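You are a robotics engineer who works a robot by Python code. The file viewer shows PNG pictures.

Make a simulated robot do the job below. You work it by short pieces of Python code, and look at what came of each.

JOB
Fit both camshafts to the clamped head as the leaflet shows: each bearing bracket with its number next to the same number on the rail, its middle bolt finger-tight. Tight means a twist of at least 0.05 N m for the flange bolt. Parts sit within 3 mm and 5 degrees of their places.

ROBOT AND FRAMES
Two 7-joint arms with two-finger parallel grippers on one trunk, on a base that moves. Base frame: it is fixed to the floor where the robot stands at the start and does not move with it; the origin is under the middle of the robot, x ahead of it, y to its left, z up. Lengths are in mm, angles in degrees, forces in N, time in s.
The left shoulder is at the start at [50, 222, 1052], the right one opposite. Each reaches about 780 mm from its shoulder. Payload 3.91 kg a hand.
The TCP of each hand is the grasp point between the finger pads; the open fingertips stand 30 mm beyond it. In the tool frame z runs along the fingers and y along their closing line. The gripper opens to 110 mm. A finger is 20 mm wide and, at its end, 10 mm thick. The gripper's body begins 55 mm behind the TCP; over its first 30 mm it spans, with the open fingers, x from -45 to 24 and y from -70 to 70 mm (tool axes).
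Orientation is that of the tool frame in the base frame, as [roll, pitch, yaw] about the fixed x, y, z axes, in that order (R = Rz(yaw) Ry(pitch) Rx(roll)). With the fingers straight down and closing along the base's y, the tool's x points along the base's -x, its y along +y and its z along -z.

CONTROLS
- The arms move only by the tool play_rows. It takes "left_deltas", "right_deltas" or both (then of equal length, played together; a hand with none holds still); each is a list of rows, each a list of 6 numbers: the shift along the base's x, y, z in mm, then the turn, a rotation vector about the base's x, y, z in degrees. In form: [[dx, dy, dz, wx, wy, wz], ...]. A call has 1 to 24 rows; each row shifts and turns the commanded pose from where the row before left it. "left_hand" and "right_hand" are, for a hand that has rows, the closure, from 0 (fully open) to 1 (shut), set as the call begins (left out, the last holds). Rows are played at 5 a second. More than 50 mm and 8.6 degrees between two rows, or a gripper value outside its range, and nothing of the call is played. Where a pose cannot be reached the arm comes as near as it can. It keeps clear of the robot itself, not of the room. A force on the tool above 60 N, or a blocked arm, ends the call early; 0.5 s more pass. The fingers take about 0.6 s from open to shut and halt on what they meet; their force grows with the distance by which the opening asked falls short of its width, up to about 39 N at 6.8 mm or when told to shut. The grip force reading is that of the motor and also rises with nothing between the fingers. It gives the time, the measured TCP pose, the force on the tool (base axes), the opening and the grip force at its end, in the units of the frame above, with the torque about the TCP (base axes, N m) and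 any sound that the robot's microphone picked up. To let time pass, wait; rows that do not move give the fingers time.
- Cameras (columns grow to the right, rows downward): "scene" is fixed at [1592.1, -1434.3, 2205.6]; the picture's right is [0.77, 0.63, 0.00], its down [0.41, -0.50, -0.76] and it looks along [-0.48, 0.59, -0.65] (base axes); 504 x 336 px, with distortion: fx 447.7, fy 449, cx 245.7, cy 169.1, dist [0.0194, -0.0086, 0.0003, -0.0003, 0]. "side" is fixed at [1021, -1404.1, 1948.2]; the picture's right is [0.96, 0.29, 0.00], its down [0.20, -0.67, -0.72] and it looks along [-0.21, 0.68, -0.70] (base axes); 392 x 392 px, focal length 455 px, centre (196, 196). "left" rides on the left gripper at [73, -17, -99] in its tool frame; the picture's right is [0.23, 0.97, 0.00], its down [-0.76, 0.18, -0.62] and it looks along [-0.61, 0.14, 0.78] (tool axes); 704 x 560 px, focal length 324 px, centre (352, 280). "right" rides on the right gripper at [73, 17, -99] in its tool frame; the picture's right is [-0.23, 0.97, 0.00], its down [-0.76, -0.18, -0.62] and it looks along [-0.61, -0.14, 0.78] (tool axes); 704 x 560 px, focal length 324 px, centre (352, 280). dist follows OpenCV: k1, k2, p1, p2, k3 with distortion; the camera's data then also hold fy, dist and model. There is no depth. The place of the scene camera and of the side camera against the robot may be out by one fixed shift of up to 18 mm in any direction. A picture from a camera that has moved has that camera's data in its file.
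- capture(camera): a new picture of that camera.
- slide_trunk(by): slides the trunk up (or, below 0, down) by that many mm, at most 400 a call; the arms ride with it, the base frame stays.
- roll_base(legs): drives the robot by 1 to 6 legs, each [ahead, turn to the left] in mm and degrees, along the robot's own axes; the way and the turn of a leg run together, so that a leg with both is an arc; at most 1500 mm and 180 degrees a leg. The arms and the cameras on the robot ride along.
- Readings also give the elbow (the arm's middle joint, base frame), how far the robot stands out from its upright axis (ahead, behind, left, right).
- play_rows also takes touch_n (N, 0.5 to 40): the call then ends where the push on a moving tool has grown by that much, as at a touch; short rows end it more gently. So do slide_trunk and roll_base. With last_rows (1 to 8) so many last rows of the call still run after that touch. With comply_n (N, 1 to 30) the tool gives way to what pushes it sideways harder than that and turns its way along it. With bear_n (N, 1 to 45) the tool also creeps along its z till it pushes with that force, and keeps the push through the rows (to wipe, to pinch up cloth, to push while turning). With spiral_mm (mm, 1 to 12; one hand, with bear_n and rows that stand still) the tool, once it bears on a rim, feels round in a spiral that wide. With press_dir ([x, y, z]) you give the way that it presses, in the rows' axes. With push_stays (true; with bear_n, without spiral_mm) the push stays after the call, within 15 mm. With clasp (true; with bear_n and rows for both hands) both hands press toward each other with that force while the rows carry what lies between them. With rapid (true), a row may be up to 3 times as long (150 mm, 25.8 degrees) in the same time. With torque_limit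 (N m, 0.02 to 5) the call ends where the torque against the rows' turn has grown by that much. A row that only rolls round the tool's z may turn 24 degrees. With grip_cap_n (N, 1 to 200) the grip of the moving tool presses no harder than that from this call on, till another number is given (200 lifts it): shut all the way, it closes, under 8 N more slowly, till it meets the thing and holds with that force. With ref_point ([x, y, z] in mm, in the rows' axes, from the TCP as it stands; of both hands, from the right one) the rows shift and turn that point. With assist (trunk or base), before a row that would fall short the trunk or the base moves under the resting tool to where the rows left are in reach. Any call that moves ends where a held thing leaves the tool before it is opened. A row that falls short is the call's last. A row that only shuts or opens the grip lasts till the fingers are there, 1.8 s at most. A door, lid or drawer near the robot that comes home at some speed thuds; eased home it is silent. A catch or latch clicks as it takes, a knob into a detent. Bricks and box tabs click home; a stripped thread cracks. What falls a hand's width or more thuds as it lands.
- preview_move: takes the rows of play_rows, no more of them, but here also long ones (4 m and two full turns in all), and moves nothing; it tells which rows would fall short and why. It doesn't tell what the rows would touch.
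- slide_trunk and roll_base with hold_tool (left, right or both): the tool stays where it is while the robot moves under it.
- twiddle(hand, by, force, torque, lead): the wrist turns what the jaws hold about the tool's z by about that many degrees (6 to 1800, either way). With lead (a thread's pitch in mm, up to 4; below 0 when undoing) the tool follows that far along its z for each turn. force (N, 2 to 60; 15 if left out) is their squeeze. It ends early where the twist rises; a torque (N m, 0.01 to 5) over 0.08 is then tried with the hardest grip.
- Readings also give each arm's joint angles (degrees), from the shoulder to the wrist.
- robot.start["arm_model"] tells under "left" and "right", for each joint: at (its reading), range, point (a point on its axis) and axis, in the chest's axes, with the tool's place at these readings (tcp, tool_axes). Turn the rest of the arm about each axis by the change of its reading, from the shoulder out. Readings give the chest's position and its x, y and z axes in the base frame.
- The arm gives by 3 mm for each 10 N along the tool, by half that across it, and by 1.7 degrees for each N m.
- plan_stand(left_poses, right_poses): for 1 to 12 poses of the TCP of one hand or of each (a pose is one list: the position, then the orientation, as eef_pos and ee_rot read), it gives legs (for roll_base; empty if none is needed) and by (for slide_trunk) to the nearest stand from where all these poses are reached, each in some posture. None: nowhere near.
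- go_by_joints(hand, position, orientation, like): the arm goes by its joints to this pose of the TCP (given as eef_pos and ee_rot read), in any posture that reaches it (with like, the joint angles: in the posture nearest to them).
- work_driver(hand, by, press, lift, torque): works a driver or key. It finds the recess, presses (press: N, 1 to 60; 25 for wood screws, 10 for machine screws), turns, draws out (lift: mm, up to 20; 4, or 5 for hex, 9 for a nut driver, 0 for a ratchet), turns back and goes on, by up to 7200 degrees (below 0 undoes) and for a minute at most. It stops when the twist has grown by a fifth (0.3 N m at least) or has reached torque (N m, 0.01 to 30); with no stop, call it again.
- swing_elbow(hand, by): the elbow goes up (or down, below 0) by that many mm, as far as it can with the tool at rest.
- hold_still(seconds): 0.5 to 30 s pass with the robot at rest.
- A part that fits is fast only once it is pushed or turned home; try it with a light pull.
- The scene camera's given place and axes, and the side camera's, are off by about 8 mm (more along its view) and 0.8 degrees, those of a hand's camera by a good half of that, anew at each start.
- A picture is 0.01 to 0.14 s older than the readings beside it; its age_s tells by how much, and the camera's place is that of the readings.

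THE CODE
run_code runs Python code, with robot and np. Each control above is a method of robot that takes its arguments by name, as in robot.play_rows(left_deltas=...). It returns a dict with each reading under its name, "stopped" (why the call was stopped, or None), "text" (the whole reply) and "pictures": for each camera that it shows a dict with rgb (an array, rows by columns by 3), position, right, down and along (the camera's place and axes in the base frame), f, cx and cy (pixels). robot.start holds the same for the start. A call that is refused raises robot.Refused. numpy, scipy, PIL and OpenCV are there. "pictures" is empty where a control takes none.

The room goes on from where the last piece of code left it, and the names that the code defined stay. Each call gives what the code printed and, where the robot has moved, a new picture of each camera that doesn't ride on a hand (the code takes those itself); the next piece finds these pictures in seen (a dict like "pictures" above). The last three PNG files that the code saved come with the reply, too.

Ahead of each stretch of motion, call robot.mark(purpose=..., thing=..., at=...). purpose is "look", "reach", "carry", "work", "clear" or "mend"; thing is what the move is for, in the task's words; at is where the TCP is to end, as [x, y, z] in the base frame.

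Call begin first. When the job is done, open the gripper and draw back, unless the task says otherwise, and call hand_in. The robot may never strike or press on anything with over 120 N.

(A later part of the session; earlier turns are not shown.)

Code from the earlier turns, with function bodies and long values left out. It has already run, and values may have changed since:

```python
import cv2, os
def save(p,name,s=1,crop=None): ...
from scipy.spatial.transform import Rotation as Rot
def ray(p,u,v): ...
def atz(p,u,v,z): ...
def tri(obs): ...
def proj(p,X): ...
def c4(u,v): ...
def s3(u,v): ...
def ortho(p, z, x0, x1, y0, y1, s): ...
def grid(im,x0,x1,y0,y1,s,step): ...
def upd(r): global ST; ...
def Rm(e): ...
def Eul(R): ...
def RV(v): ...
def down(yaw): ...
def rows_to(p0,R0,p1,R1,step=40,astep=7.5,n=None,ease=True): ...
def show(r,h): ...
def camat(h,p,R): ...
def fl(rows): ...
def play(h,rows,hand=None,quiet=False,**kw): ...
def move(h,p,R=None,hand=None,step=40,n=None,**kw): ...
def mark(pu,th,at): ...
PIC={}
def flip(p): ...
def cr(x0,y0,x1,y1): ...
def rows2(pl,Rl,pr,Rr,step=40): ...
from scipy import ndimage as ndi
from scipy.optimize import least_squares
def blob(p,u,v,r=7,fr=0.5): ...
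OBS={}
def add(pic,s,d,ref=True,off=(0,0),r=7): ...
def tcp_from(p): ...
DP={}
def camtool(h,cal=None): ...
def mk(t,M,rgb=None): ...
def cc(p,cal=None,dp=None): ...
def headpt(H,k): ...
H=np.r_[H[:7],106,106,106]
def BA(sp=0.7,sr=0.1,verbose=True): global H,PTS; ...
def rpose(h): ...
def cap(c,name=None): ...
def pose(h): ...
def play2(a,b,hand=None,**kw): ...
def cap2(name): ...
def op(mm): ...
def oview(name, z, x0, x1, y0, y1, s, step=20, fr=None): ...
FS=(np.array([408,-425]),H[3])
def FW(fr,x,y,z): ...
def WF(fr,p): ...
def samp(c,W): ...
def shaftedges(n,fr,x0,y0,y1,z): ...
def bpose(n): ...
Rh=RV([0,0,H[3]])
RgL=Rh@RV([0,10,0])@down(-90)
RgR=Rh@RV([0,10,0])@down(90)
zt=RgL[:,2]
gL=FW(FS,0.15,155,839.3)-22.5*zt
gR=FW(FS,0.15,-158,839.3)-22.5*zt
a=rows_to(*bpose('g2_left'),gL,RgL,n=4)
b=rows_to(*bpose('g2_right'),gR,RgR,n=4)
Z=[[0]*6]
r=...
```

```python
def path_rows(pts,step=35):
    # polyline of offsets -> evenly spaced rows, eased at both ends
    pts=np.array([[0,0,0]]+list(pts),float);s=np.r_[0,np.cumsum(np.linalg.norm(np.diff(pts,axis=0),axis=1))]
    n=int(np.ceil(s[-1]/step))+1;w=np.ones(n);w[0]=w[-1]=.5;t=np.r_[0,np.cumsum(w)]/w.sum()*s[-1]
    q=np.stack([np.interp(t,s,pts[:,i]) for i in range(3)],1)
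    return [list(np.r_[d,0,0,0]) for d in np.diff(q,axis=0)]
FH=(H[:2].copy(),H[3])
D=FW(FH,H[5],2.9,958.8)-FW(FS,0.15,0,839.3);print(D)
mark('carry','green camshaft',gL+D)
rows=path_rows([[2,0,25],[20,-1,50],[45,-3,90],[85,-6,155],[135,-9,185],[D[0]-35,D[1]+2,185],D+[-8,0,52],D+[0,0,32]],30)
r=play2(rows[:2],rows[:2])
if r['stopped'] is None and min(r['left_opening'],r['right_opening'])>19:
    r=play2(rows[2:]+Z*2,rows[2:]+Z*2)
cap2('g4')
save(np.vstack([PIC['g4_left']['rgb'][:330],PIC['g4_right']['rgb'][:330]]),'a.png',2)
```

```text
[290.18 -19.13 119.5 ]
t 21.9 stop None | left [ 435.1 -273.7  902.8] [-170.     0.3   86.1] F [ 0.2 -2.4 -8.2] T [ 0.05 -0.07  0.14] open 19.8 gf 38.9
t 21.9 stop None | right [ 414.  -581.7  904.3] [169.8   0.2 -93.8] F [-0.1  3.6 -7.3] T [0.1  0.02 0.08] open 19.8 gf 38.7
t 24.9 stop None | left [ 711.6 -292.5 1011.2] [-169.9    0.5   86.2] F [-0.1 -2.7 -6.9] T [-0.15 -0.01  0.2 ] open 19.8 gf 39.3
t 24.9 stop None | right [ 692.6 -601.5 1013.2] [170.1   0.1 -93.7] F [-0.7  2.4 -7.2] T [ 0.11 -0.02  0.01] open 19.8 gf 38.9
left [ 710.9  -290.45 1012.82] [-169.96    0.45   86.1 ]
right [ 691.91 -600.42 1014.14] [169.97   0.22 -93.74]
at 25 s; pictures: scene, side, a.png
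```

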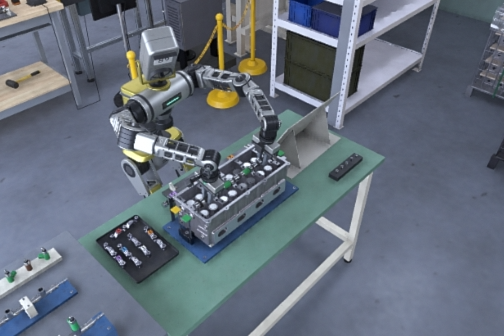

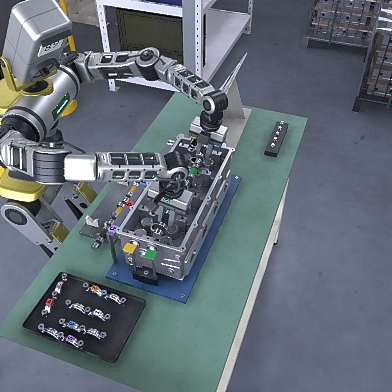

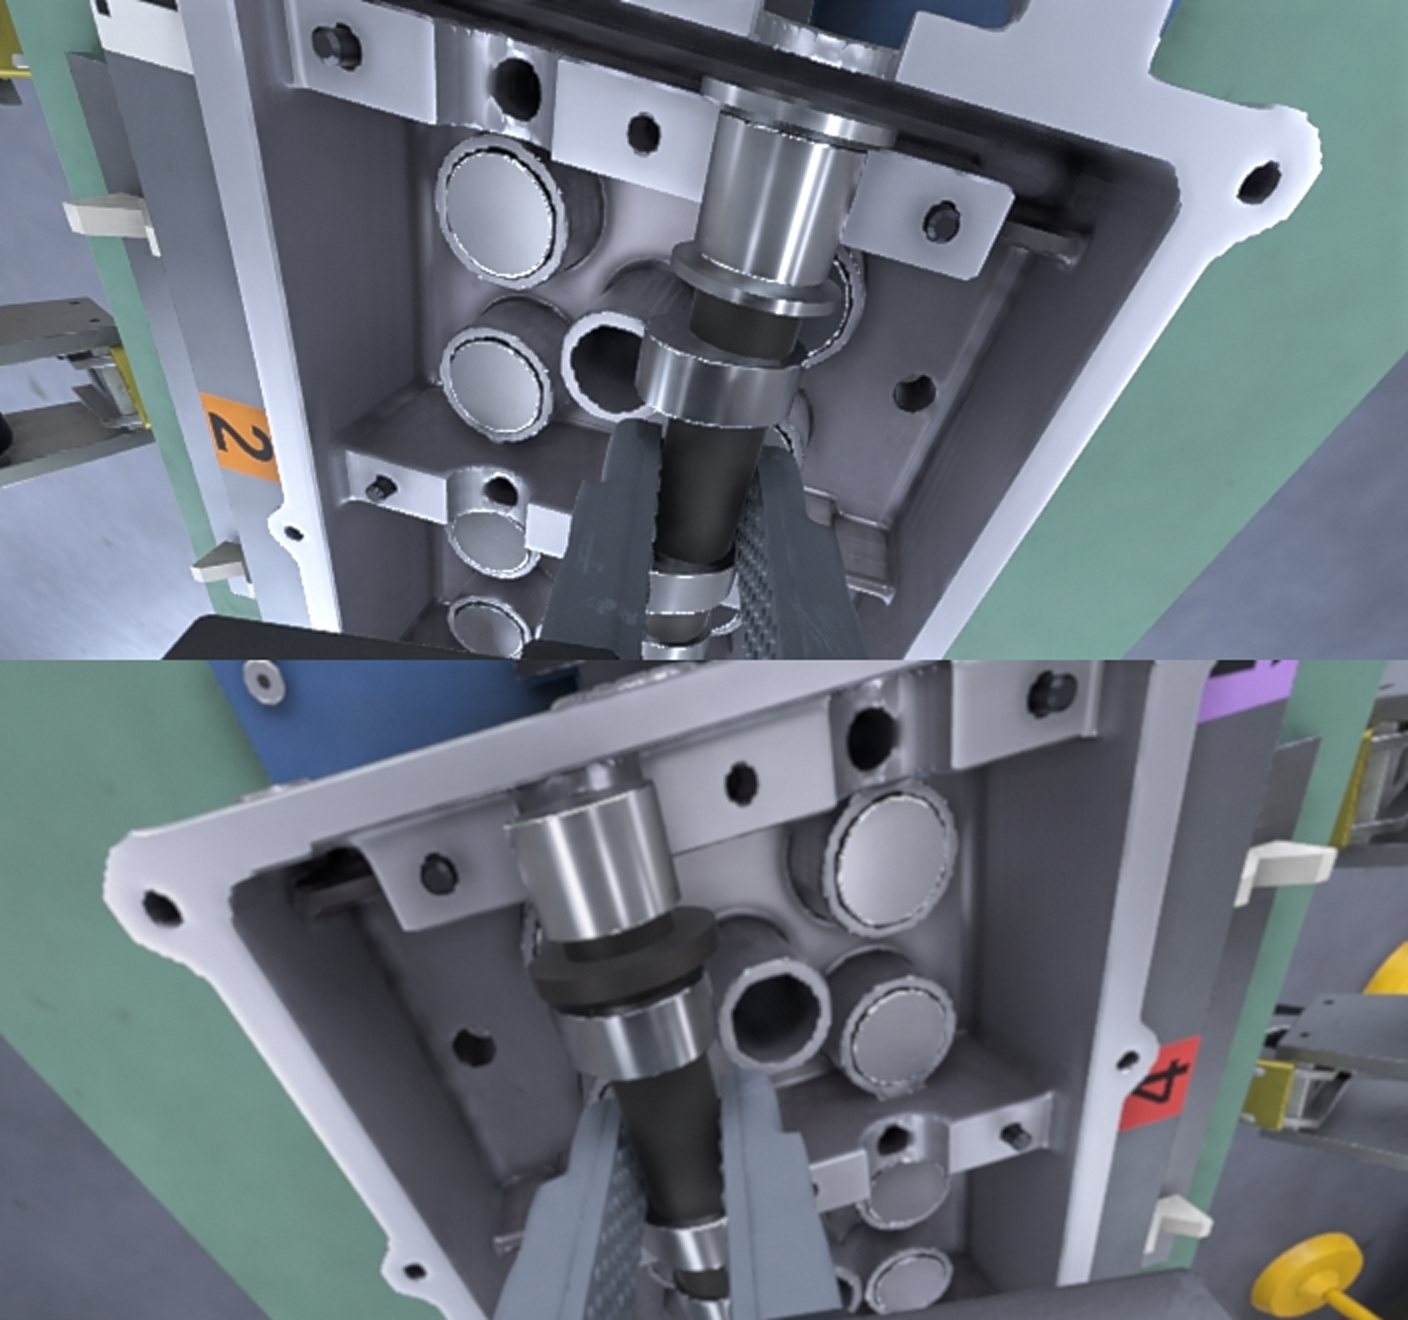

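```python
def add(pic,s,d,ref=True,off=(0,0),r=7):
    for k,(u,v) in d.items():
        u=u/s+off[0];v=v/s+off[1]
        if ref:
            a,b=blob(PIC[pic],u-.5,v-.5,r=r)
            if np.hypot(a-u,b-v)>1.6: print('far',pic,k,u,v,a,b)
            else: u,v=a,b
        OBS[(pic,k)]=(u,v)
add('g3_left',2,dict(SA=(848,477)));add('g3_right',2,dict(SB=(549,1172-660)))
add('g4_left',2,dict(M1=(643,133),RF1=(1260,182),D1=(914,393),Y2=(502,491)),r=18);add('g4_left',2,dict(RN2=(293,533)))
add('g4_right',2,dict(M5=(741,783-660),RF5=(161,908-660),D4=(474,1047-660),Y4=(892,1139-660)),r=18);add('g4_right',2,dict(RN4=(1128,1060-660)))
BA(verbose=False)
FH=(H[:2].copy(),H[3])
def carry(n0,n1,X):
    t0,R0=bpose(n0);t1,R1=bpose(n1);return t1+R1@R0.T@(X-t0)
cl=WF(FH,carry('g3_left','g4_left',FW(FS,0.15,211.5,839.3)));crr=WF(FH,carry('g3_right','g4_right',FW(FS,0.15,-210.5,839.3)))
print(cl,crr,WF(FH,headpt(H,'G1')),WF(FH,headpt(H,'G5')))
for n in['g3_left','g3_right','g4_left','g4_right']: print(n,DP[n],PIC[n]['read'][0]-PIC[n]['tcp'][0])
a=(-10,80,165,245,8);b=(-10,80,-245,-165,8)
save(np.vstack([np.hstack([oview('g4_left',z,*a,10,FH),oview('g4_right',z2,*b,10,FH)]) for z,z2 in[(cl[2],crr[2]),(H[2],H[2])]]),'a.png')
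```

```text
cost 22.69182940618528 n 244 cal {'left': array([ 1.17, -0.25, -1.4 , -0.24,  0.2 ,  0.12]), 'right': array([-3.85,  4.21,  2.  , -0.26,  0.16,  0.13])} 
H [ 666.4  -444.63  959.62   -3.85  107.62   31.42   12.6   106.72  103.34  106.51] sd [0.33 0.46 0.69 0.07 0.35 0.11 0.36 0.26 0.29 0.35] fw [ 9.48 29.89] sdcal [0.31 0.33 0.59 0.1  0.09 0.08 0.33 0.33 0.59 0.1  0.11 0.08]
rms 0.1228379790321631 []
[ 30.32 214.36 989.23] [  32.48 -208.51  990.58] [ 31.42 214.34 947.01] [  31.42 -209.86  947.01]
g3_left [ 0.17  0.89 -0.37  0.01  0.    0.01] [-1.55  1.5   0.59]
g3_right [ 0.67 -0.38 -0.03 -0.01 -0.01 -0.01] [ 1.43 -0.98 -0.29]
g4_left [ 0.35 -0.73 -1.13  0.01 -0.02  0.03] [ 0.7  -2.05 -1.62]
g4_right [-0.07 -0.02 -0.7  -0.02  0.01 -0.01] [ 0.69 -1.08 -0.94]
at 25 s; pictures: a.png
```

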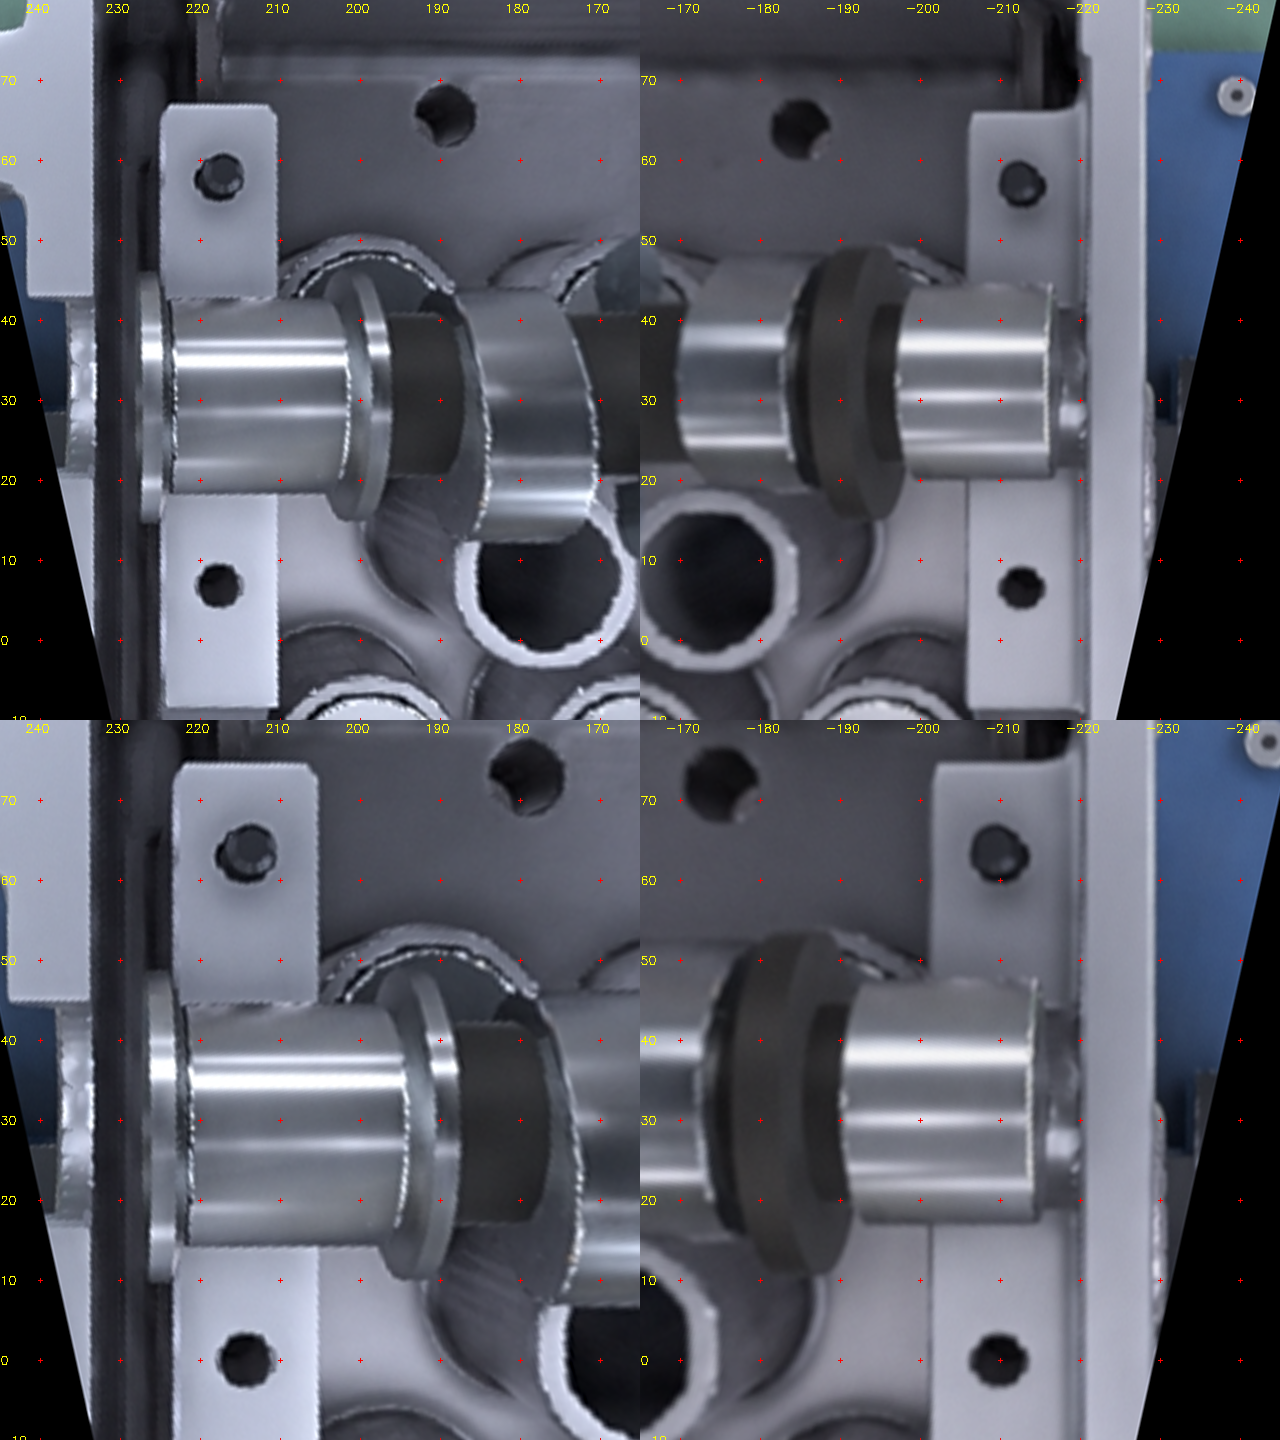

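```python
Rh=RV([0,0,H[3]])
def hr(x,y,z): return list(np.r_[Rh@np.array([x,y,z],float),0,0,0])
a=[hr(0.6,0.8,-10)]+[hr(0,0,-4.3)]*5;b=[hr(-0.7,0.8,-11)]+[hr(0,0,-4.3)]*5
r=play2(a,b,touch_n=8)
cap2('g5')
save(np.vstack([PIC['g5_left']['rgb'][:330],PIC['g5_right']['rgb'][:330]]),'a.png',2)
for h,y in(('left',211.5),('right',-210.5)): print(WF(FH,carry('g3_'+h,'g5_'+h,FW(FS,0.15,y,839.3))))
```

```text
t 26.6 stop None | left [ 713.  -291.8  983.6] [-170.     0.1   86. ] F [ 1.9 -2.7 -3.6] T [-0.07  0.    0.02] open 19.8 gf 39.2
t 26.6 stop None | right [ 692.7 -600.3  983.6] [170.1   0.3 -94. ] F [ 0.8  1.8 -2.3] T [ 0.25 -0.01 -0.09] open 19.8 gf 38.9
left [ 712.91 -291.05  983.37] [-169.97    0.17   85.91]
right [ 692.08 -598.52  982.08] [170.07   0.41 -93.94]
[ 32.17 214.72 961.18]
[  32.45 -206.48  959.02]
at 27 s; pictures: scene, side, a.png
```

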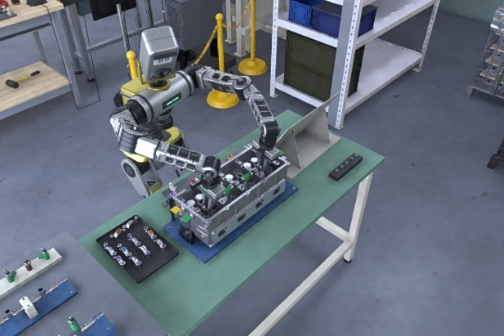

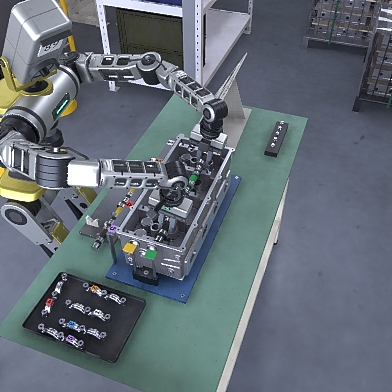

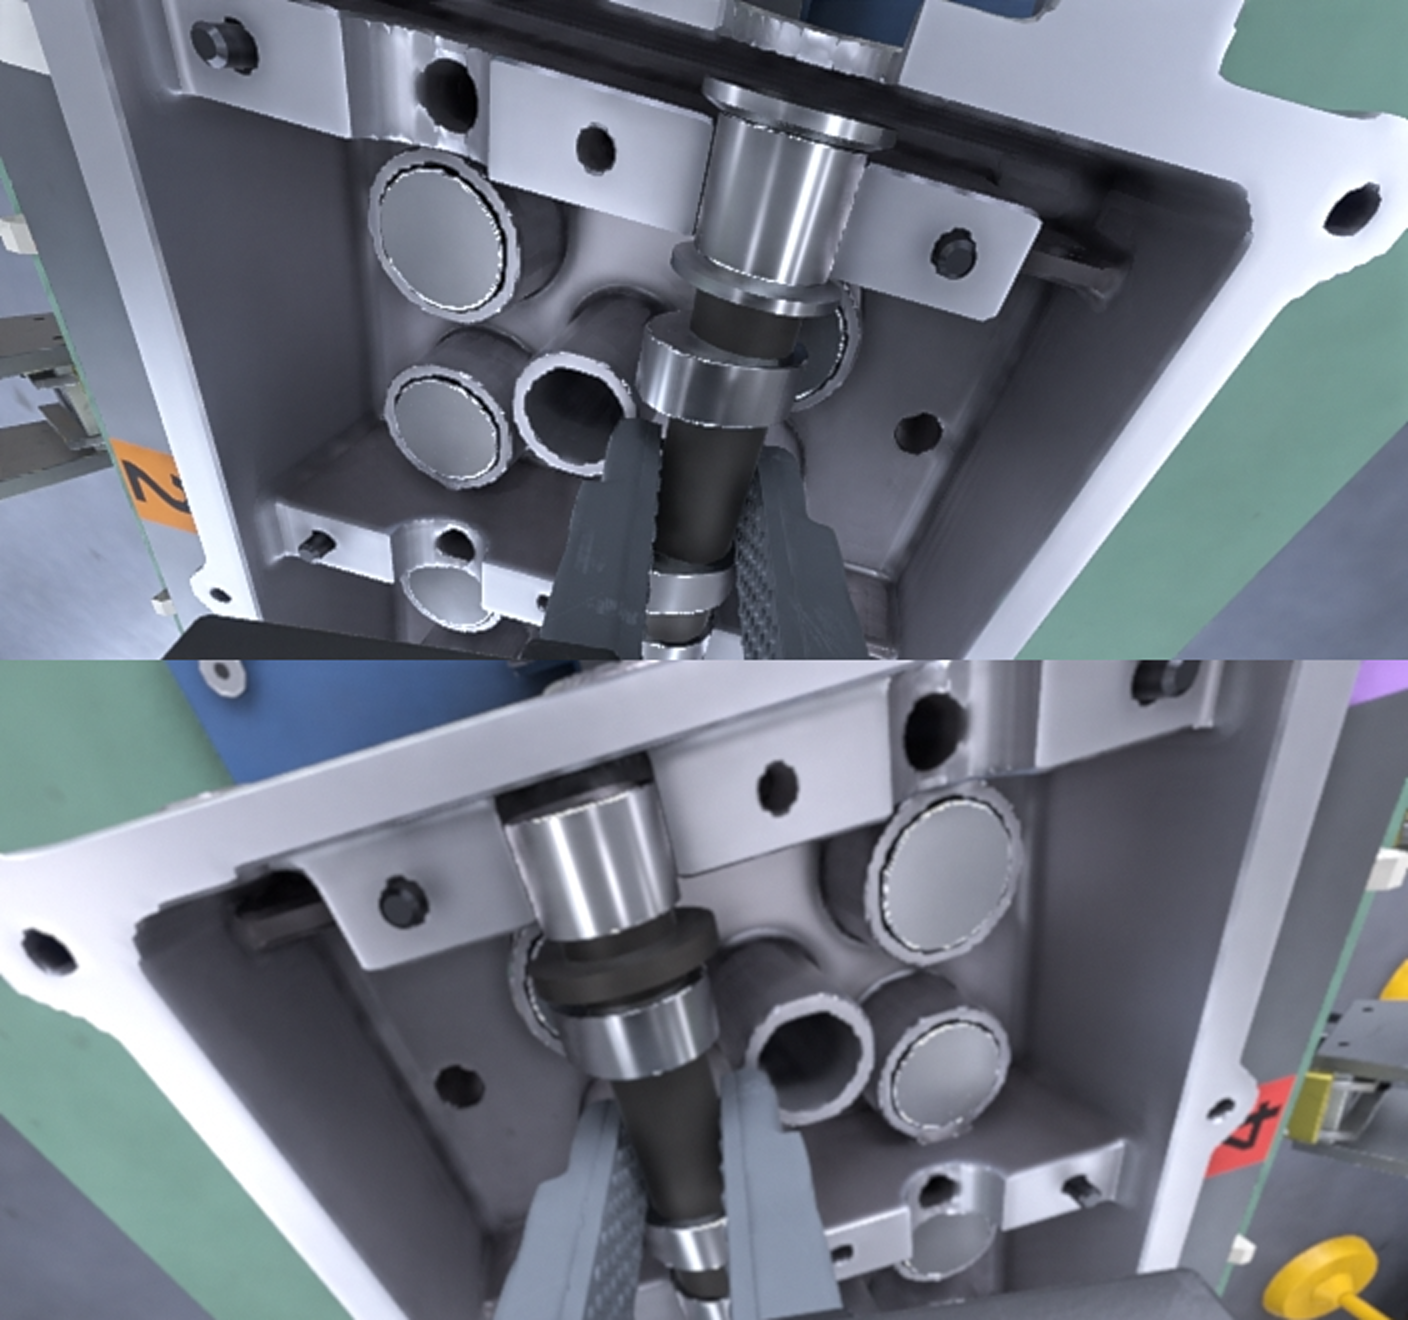

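```python
r=play2([hr(0,0,-1.5)]+Z,[hr(0,0,-1.2)]+Z)
def path6(p0,R0,pts,R1=None,step=35,astep=7.5,rot=(0,1)):
    pts=[np.array(p,float)-p0 for p in pts]
    P_=np.array([[0,0,0]]+pts,float);s=np.r_[0,np.cumsum(np.linalg.norm(np.diff(P_,axis=0),axis=1))]
    w=np.zeros(3) if R1 is None else (Rot.from_matrix(R1@R0.T).as_rotvec(degrees=True) if np.ndim(R1)==2 else np.array(R1,float))
    n=max(int(np.ceil(s[-1]/step)),int(np.ceil(np.linalg.norm(w)/astep/(rot[1]-rot[0]))))+1
    k=np.ones(n);k[0]=k[-1]=.5;t=np.r_[0,np.cumsum(k)]/k.sum()
    q=np.stack([np.interp(t*s[-1],s,P_[:,i]) for i in range(3)],1);u=np.clip((t-rot[0])/(rot[1]-rot[0]),0,1)
    return [list(np.r_[d,w*e]) for d,e in zip(np.diff(q,axis=0),np.diff(u))]
RyL=Rh@RV([0,-7,0])@down(-90);RyR=Rh@RV([0,-7,0])@down(90);zy=RyL[:,2]
yL=FW(FS,70.5,156,839.3)-23*zy;yR=FW(FS,70.5,-159,839.3)-23*zy
rr={}
for h,g,R1 in(('left',yL,RyL),('right',yR,RyR)):
    p0,R0=pose(h)
    rr[h]=path6(p0,R0,[p0-zt*30,p0+Rh@[-25,0,55],g+Rh@[80,0,175],g+Rh@[35,0,150],g+Rh@[14,0,105],g+Rh@[4,0,45]],R1,rot=(0.1,0.9))
pv=robot.preview_move(left_deltas=fl(rr['left']),right_deltas=fl(rr['right']))['text'];print(pv)
if 'every row' in pv and r['left_contact_force'][2]>-2.5 and r['right_contact_force'][2]>-2.5:
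    mark('clear','green camshaft',pose('left')[0]-zt*30)
    play2(Z*2+rr['left'][:2],Z*2+rr['right'][:2],op(42))
    mark('reach','yellow camshaft',yL)
    play2(rr['left'][2:4],rr['right'][2:4]);cap2('y1')
    play2(rr['left'][4:],rr['right'][4:]);cap2('y2')
    save(np.vstack([PIC['y1_left']['rgb'][:330],PIC['y1_right']['rgb'][:330]]),'a.png',2)
    save(np.vstack([PIC['y2_left']['rgb'][:330],PIC['y2_right']['rgb'][:330]]),'b.png',2)
```

```text
t 27.1 stop None | left [ 713.  -291.8  983.6] [-170.     0.1   86. ] F [ 1.2 -3.6 -0.1] T [0.01 0.07 0.09] open 19.8 gf 38.4
t 27.1 stop None | right [ 692.7 -600.3  983.6] [170.1   0.3 -94. ] F [ 1.1  2.  -0.4] T [ 0.22  0.11 -0.04] open 19.8 gf 38.9
every row is in reach
t 29.7 stop None | left [ 701.3 -288.3 1018.3] [-170.8    0.2   85.9] F [-0.2 -0.1 -0.1] T [-0.01 -0.04  0.03] open 41.8 gf 0.0
t 29.7 stop None | right [ 680.6 -600.4 1021.4] [170.9   0.2 -94. ] F [-0.8 -0.2  0.3] T [ 0.   -0.01  0.04] open 41.8 gf 0.1
t 30.6 stop None | left [ 645.  -286.1 1032.3] [-174.8   -0.2   86.1] F [ 0.  -0.3  0.1] T [-0.04  0.02 -0.02] open 41.8 gf 0.1
t 30.6 stop None | right [ 621.4 -597.8 1035.6] [175.    0.  -94.1] F [-0.6 -0.4  0.6] T [-0.01  0.03  0.01] open 41.8 gf 0.1
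left [ 644.09 -285.36 1032.61] [-174.69   -0.17   86.01]
right [ 620.92 -596.49 1035.62] [174.96  -0.04 -93.95]
t 32.7 stop None | left [ 488.3 -274.3  903.3] [173.3   0.   86.2] F [ 0.6 -0.3 -0.2] T [-0.03  0.01  0.  ] open 41.8 gf 0.1
t 32.7 stop None | right [ 468.4 -591.4  907.2] [-173.1   -0.4  -94. ] F [-0.4  0.3 -0.2] T [ 0.    0.01 -0.01] open 41.8 gf 0.1
left [ 489.05 -274.16  902.89] [173.35  -0.04  86.12]
right [ 467.26 -590.43  904.55] [-173.08   -0.26  -94.06]
at 33 s; pictures: scene, side, a.png, b.png
```

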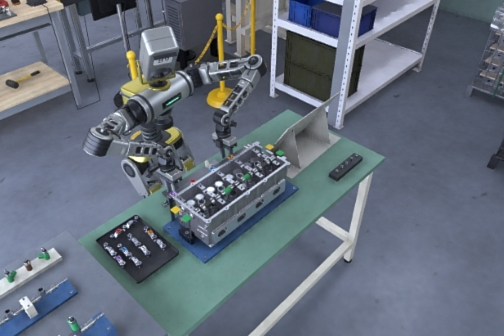

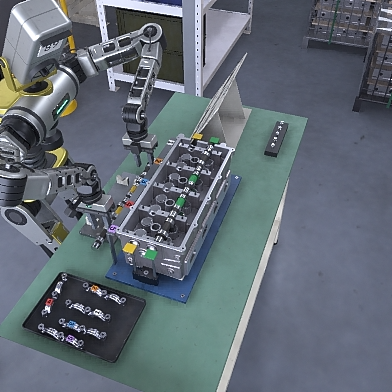

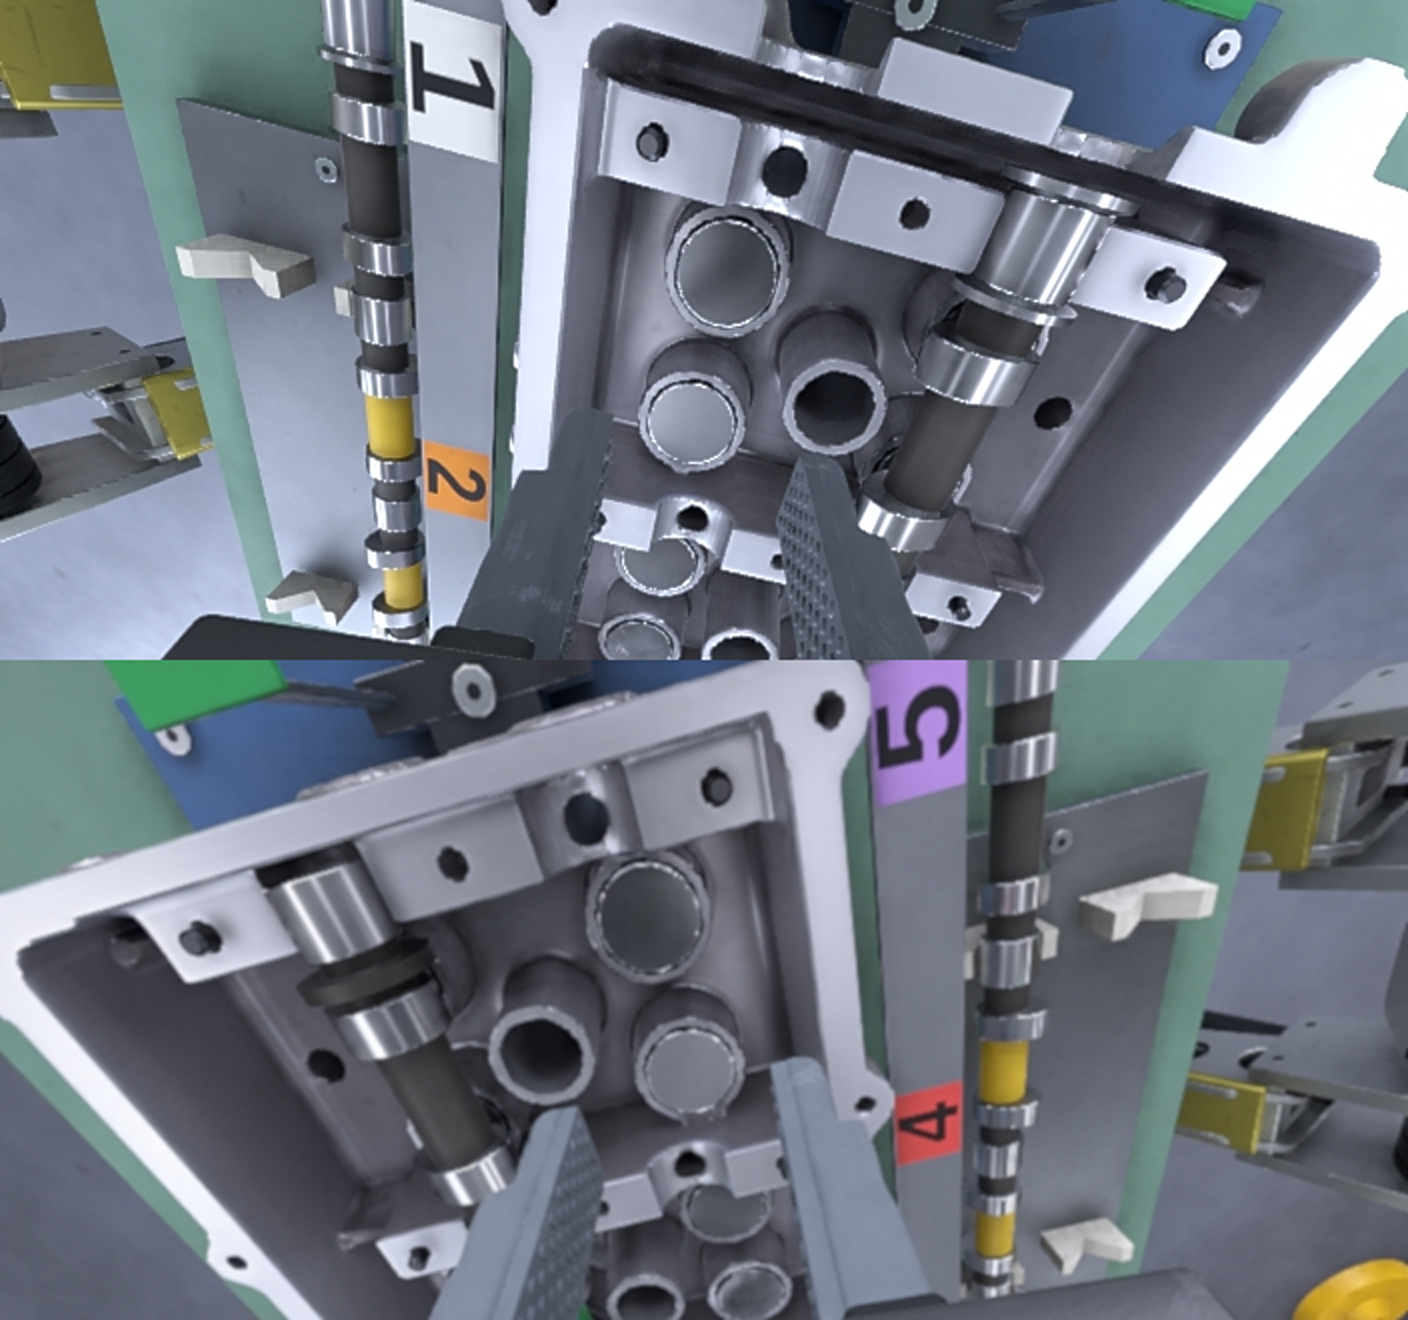

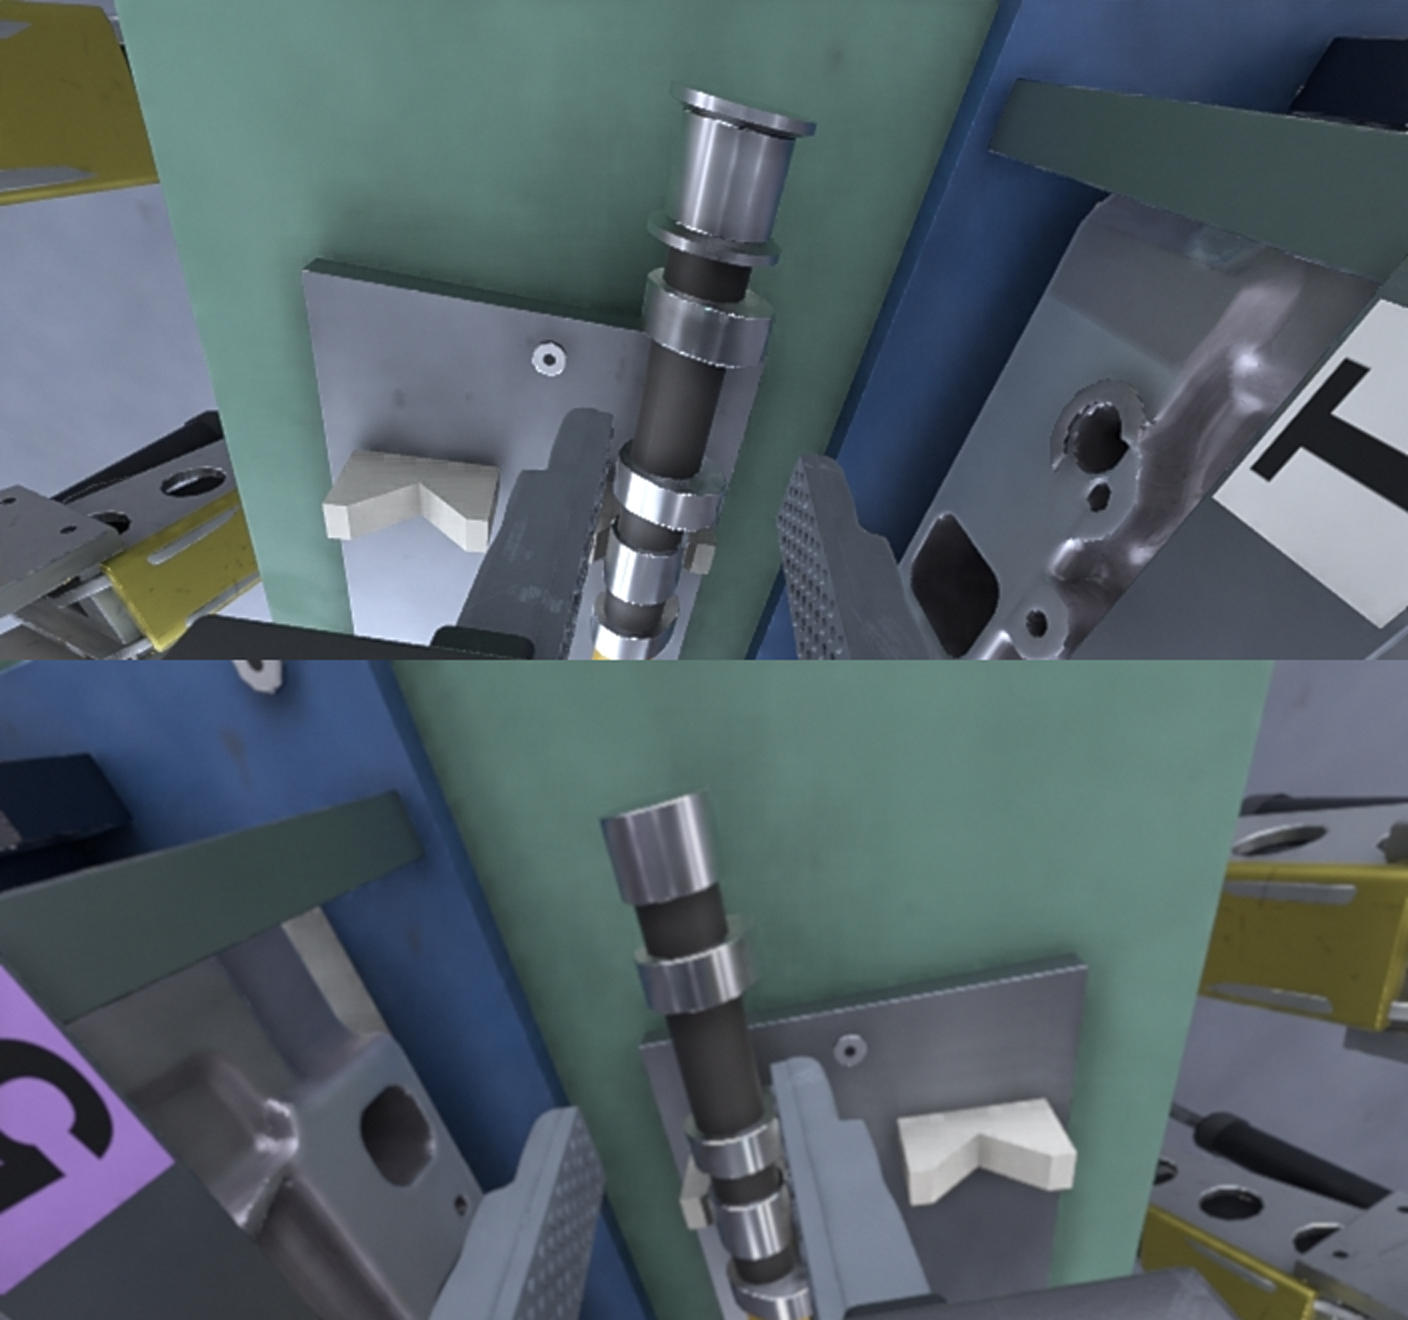

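```python
add('y2_left',2,dict(SA=(549,358)));add('y2_right',2,dict(SB=(850,1050-660)))
add('y1_left',2,dict(SA=(326,169)));add('y1_left',2,dict(M1=(914,214),Y1=(786,171),D1=(1052,413),Y2=(692,518)),r=18)
add('y1_right',2,dict(SB=(1061,841-660),RN4=(865,1104-660),RF4=(235,1262-660)));add('y1_right',2,dict(M5=(454,863-660),Y5=(587,820-660),RN5=(828,709-660),D4=(325,1066-660),Y4=(689,1161-660)),r=18)
BA(verbose=False);FH=(H[:2].copy(),H[3])
print(shaftedges('y2_left',FS,70,148,165,839.3),shaftedges('y2_right',FS,70,-168,-150,839.3),PTS['SA'],PTS['SB'])
a=rows_to(*bpose('y2_left'),yL,RyL,n=3);b=rows_to(*bpose('y2_right'),yR,RyR,n=3);print(np.sum(a,0),np.sum(b,0))
r=play2(a,b)
if r['stopped'] is None and max(np.abs(r['left_contact_force']).max(),np.abs(r['right_contact_force']).max())<3: r=play2(Z*3,Z*3,1.0)
cap2('y3');print(yL,yR)
save(np.vstack([PIC['y3_left']['rgb'][:330],PIC['y3_right']['rgb'][:330]]),'a.png',2)
D=FW(FH,-H[5],3.2,959.3)-FW(FS,70.5,0,839.3);print(D)
rows=path_rows([[1,0,25],[6,0,55],[15,-1,105],[32,-2,160],[70,-4,182],D+[-12,0,55],D+[0,0,32]],30)
print(robot.preview_move(left_deltas=fl(rows),right_deltas=fl(rows))['text'])
```

```text
far y1_right Y4 344.5 250.5 344.81926575698503 252.20139701104614
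cost 32.86656314550397 n 302 cal {'left': array([ 1.22, -0.34, -1.52, -0.27,  0.18,  0.13]), 'right': array([-3.75,  4.33,  1.84, -0.22,  0.13,  0.14])} 
H [ 666.4  -444.85  959.98   -3.86  107.61   31.43   12.88  106.72  103.18  106.61] sd [0.29 0.43 0.66 0.07 0.35 0.09 0.32 0.24 0.25 0.34] fw [ 9.49 29.76] sdcal [0.31 0.33 0.59 0.1  0.09 0.08 0.32 0.32 0.59 0.09 0.1  0.08]
rms 0.15795198138912298 [(('y1_right', 'Y4'), array([0.2, 1.2]))]
(np.float64(71.134373122978), np.float64(-0.18680873329809627), np.float64(19.954799496725187)) (np.float64(68.2787762097599), np.float64(-0.19466295441266945), np.float64(23.655961887879656)) [ 453.79 -275.73  813.29] [ 433.58 -569.08  812.26]
[ -1.89  -0.8  -40.46  -0.09  -0.37   0.04] [ -2.22   2.26 -42.4    0.25  -0.11   0.2 ]
t 33.8 stop None | left [ 485.5 -274.2  863.3] [172.6  -0.1  86.1] F [ 0.2  0.7 -0.2] T [ 0.   -0.01 -0.01] open 41.8 gf 0.1
t 33.8 stop None | right [ 465.3 -589.   862.8] [-172.8    0.1  -93.6] F [-0.2  0.8 -0.2] T [-0.02 -0.02 -0.03] open 41.8 gf 0.1
t 34.7 stop None | left [ 485.6 -276.7  862.6] [172.6  -0.1  86.1] F [ 1.5  0.1 -0.3] T [-0.05 -0.07  0.01] open 19.8 gf 38.8
t 34.7 stop None | right [ 465.4 -589.1  862.9] [-172.8    0.1  -93.6] F [-0.5  0.1 -0.8] T [ 0.03 -0.01  0.03] open 19.9 gf 39.0
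left [ 486.5  -274.35  863.4 ] [172.54   0.04  85.97]
right [ 466.21 -586.49  861.58] [-172.79   -0.04  -93.53]
[ 486.08 -273.93  862.13] [ 464.8  -588.21  862.13]
[156.91  -9.78 120.  ]
every row is in reach
at 35 s; pictures: scene, side, a.png
```

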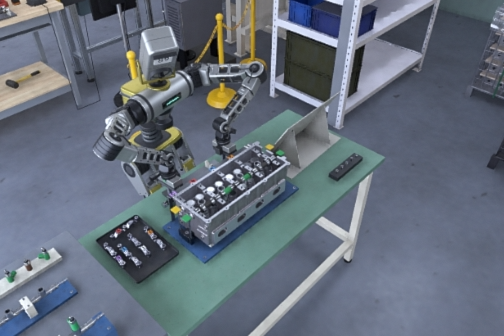

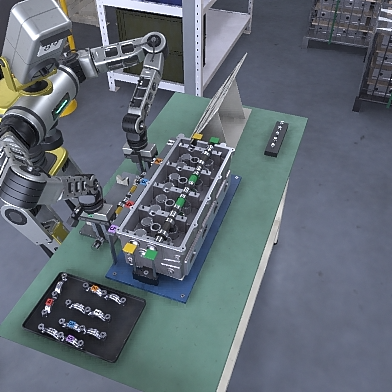

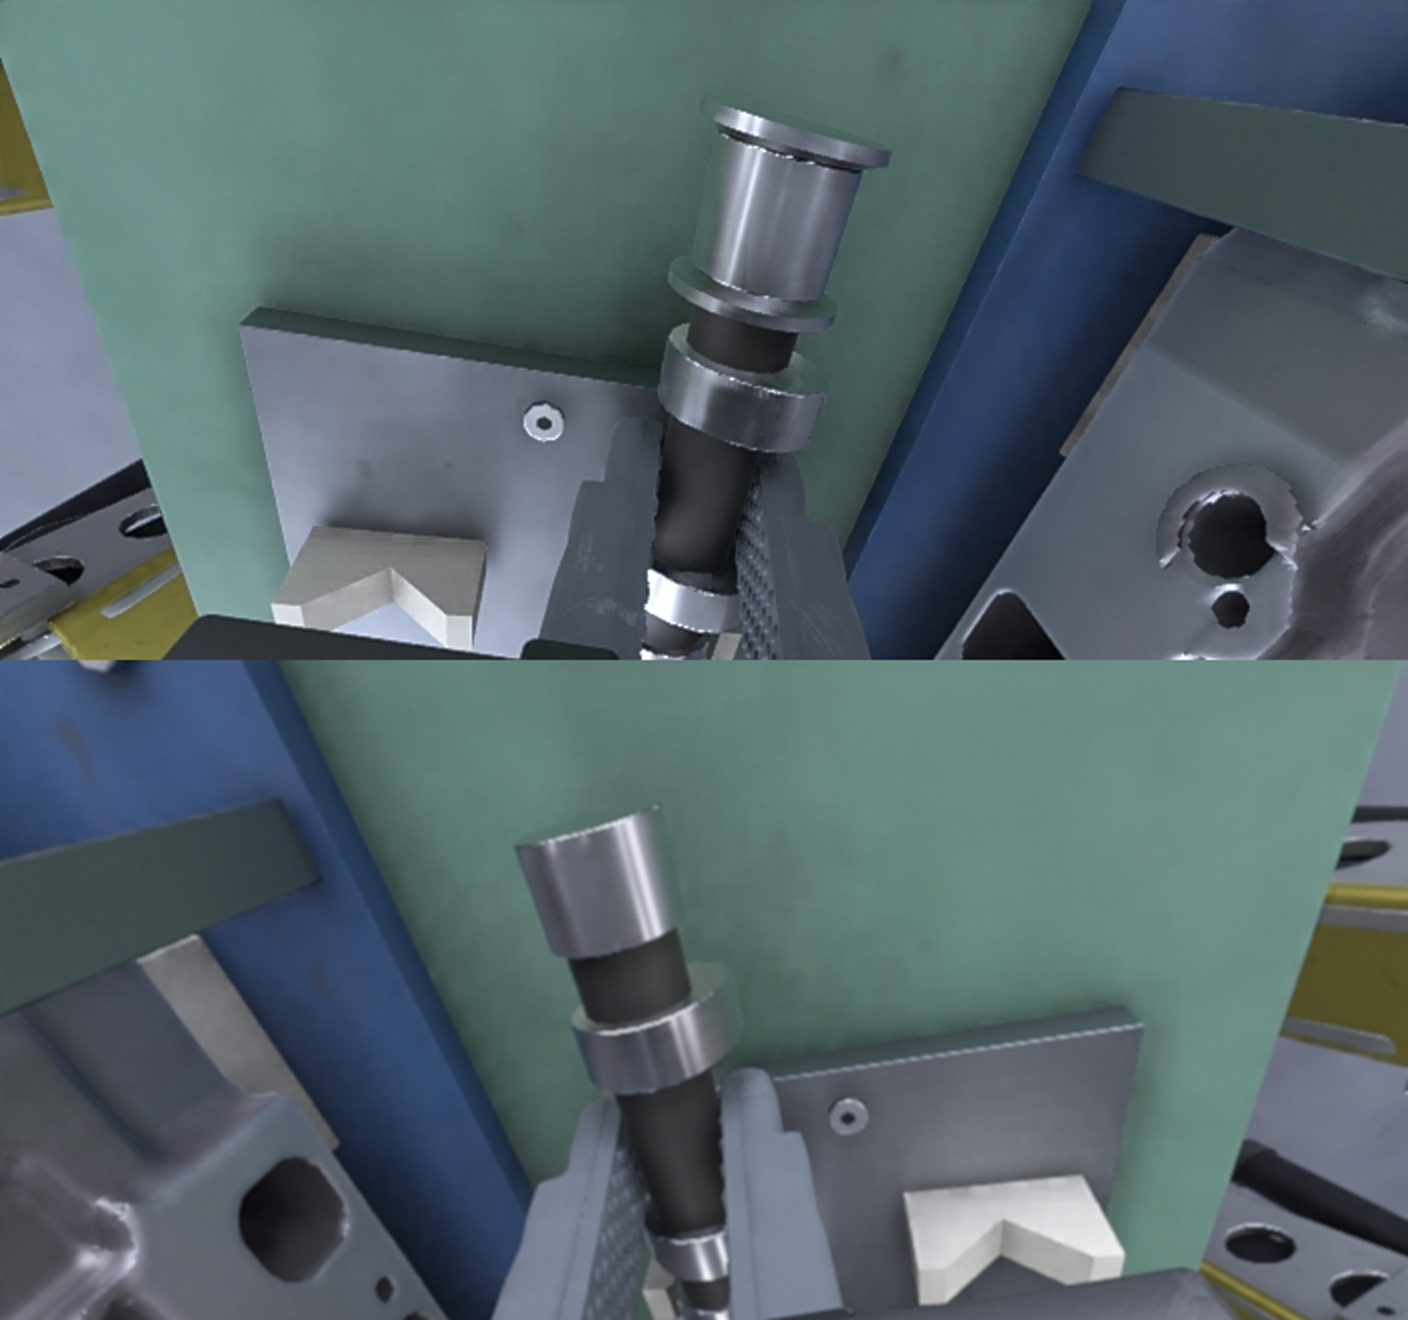

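```python
mark('carry','yellow camshaft',yL+D)
r=play2(rows+Z*2,rows+Z*2)
cap2('y4')
def known(k): return headpt(H,k) if (len(k)==2 and k[0] in 'MYG' and k[1].isdigit()) else PTS[k]
def auto(n,keys,tol=7):
    c=cc(n);got=[]
    for k in keys:
        X=known(k);d=(X-c['position'])@c['along']
        if d<30: continue
        u,v=proj(c,X)
        if not(8<u<696 and 8<v<340): continue
        rad={'S':1.6,'M':3.3,'R':3.3,'D':4.5,'Y':5,'G':5,'P':1.6}[k[0]]*323.5/d;r=int(rad*2+3)
        g=ndi.gaussian_filter(cv2.cvtColor(c['rgb'],cv2.COLOR_RGB2GRAY).astype(float),rad*.6)-ndi.gaussian_filter(cv2.cvtColor(c['rgb'],cv2.COLOR_RGB2GRAY).astype(float),rad*1.2)
        u0,v0=int(u),int(v);w=g[v0-tol:v0+tol+1,u0-tol:u0+tol+1];i,j=np.unravel_index(w.argmin(),w.shape)
        if w.min()>-10: continue
        a,b=blob(PIC[n],u0-tol+j,v0-tol+i,r=r)
        if np.hypot(a-u,b-v)<tol: OBS[(n,k)]=(a,b);got.append((k,round(float(a-u),1),round(float(b-v),1)))
    print(n,got)
def refine(n,sp=1.2,sr=0.1):
    ks=[k for p,k in OBS if p==n and (k in PTS or(len(k)==2 and k[0] in'MYG'))]
    def f(d): 
        c=cc(PIC[n],None,d);return np.concatenate([(proj(c,known(k))-OBS[(n,k)])/.4 for k in ks]+[d[:3]/sp,d[3:]/sr])
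    s=least_squares(f,np.zeros(6),loss='soft_l1',f_scale=2);DP[n]=s.x;print(n,'dp',s.x,'res',s.fun[:-6]*.4)
OBS.pop(('y1_right','Y4'))
auto('y3_left',['SA']);auto('y3_right',['SB'])
auto('y4_left',['M1','RN1','RN2','RF1','SA']);auto('y4_right',['M5','RN5','RN4','RF4','RF5','SB'])
for n in['y3_left','y3_right','y4_left','y4_right']: refine(n)
cl=WF(FH,carry('y3_left','y4_left',FW(FS,70.5,211.5,840.3)));crr=WF(FH,carry('y3_right','y4_right',FW(FS,70.5,-210.5,840.3)));print(cl,crr)
save(np.vstack([PIC['y4_left']['rgb'][:330],PIC['y4_right']['rgb'][:330]]),'b.png',2)
a=(-80,10,165,245,8);b=(-80,10,-245,-165,8)
save(np.vstack([np.hstack([oview('y4_left',z,*a,10,FH),oview('y4_right',z2,*b,10,FH)]) for z,z2 in[(cl[2],crr[2]),(H[2],H[2])]]),'a.png')
```

```text
t 37.6 stop None | left [ 644.7 -285.6 1015.7] [172.8   0.1  86.1] F [-0.1 -4.5 -7.7] T [0.03 0.03 0.06] open 19.8 gf 38.6
t 37.6 stop None | right [ 623.5 -600.  1015.9] [-173.     0.1  -93.5] F [ 0.3  3.9 -6.6] T [ 0.16  0.01 -0.04] open 19.7 gf 38.6
left [ 643.92 -285.8  1016.92] [172.83   0.09  86.21]
right [ 622.41 -598.86 1016.35] [-172.95    0.16  -93.57]
y3_left [('SA', 1.2, 1.9)]
y3_right [('SB', -3.3, 2.3)]
y4_left [('M1', 1.5, 3.7), ('RN2', 1.4, 3.5), ('RF1', 3.6, 4.0), ('SA', 1.2, 3.2)]
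y4_right [('M5', -0.6, -0.5), ('RN5', -0.3, -0.7), ('RN4', -0.0, -0.6), ('RF4', -0.3, -1.0), ('RF5', -4.8, 0.5), ('SB', -0.0, -0.5)]
y3_left dp [-0.57  0.77 -0.37  0.    0.   -0.  ] res [-0.03 -0.04]
y3_right dp [-1.7  -0.64 -0.44 -0.    0.01  0.01] res [ 0.07 -0.05]
y4_left dp [-0.66  1.16 -1.79  0.02  0.1  -0.08] res [ 0.42  0.3  -0.22  0.19 -0.31 -0.39  0.06 -0.3 ]
y4_right dp [-0.05  0.2  -0.36  0.11  0.06  0.01] res [-0.35  0.05  0.12 -0.19 -0.16  0.47 -0.59  1.12  2.97 -0.69 -0.13 -0.24]
[-31.17 213.44 992.35] [ -30.54 -208.88  994.86]
at 38 s; pictures: scene, side, b.png, a.png
```

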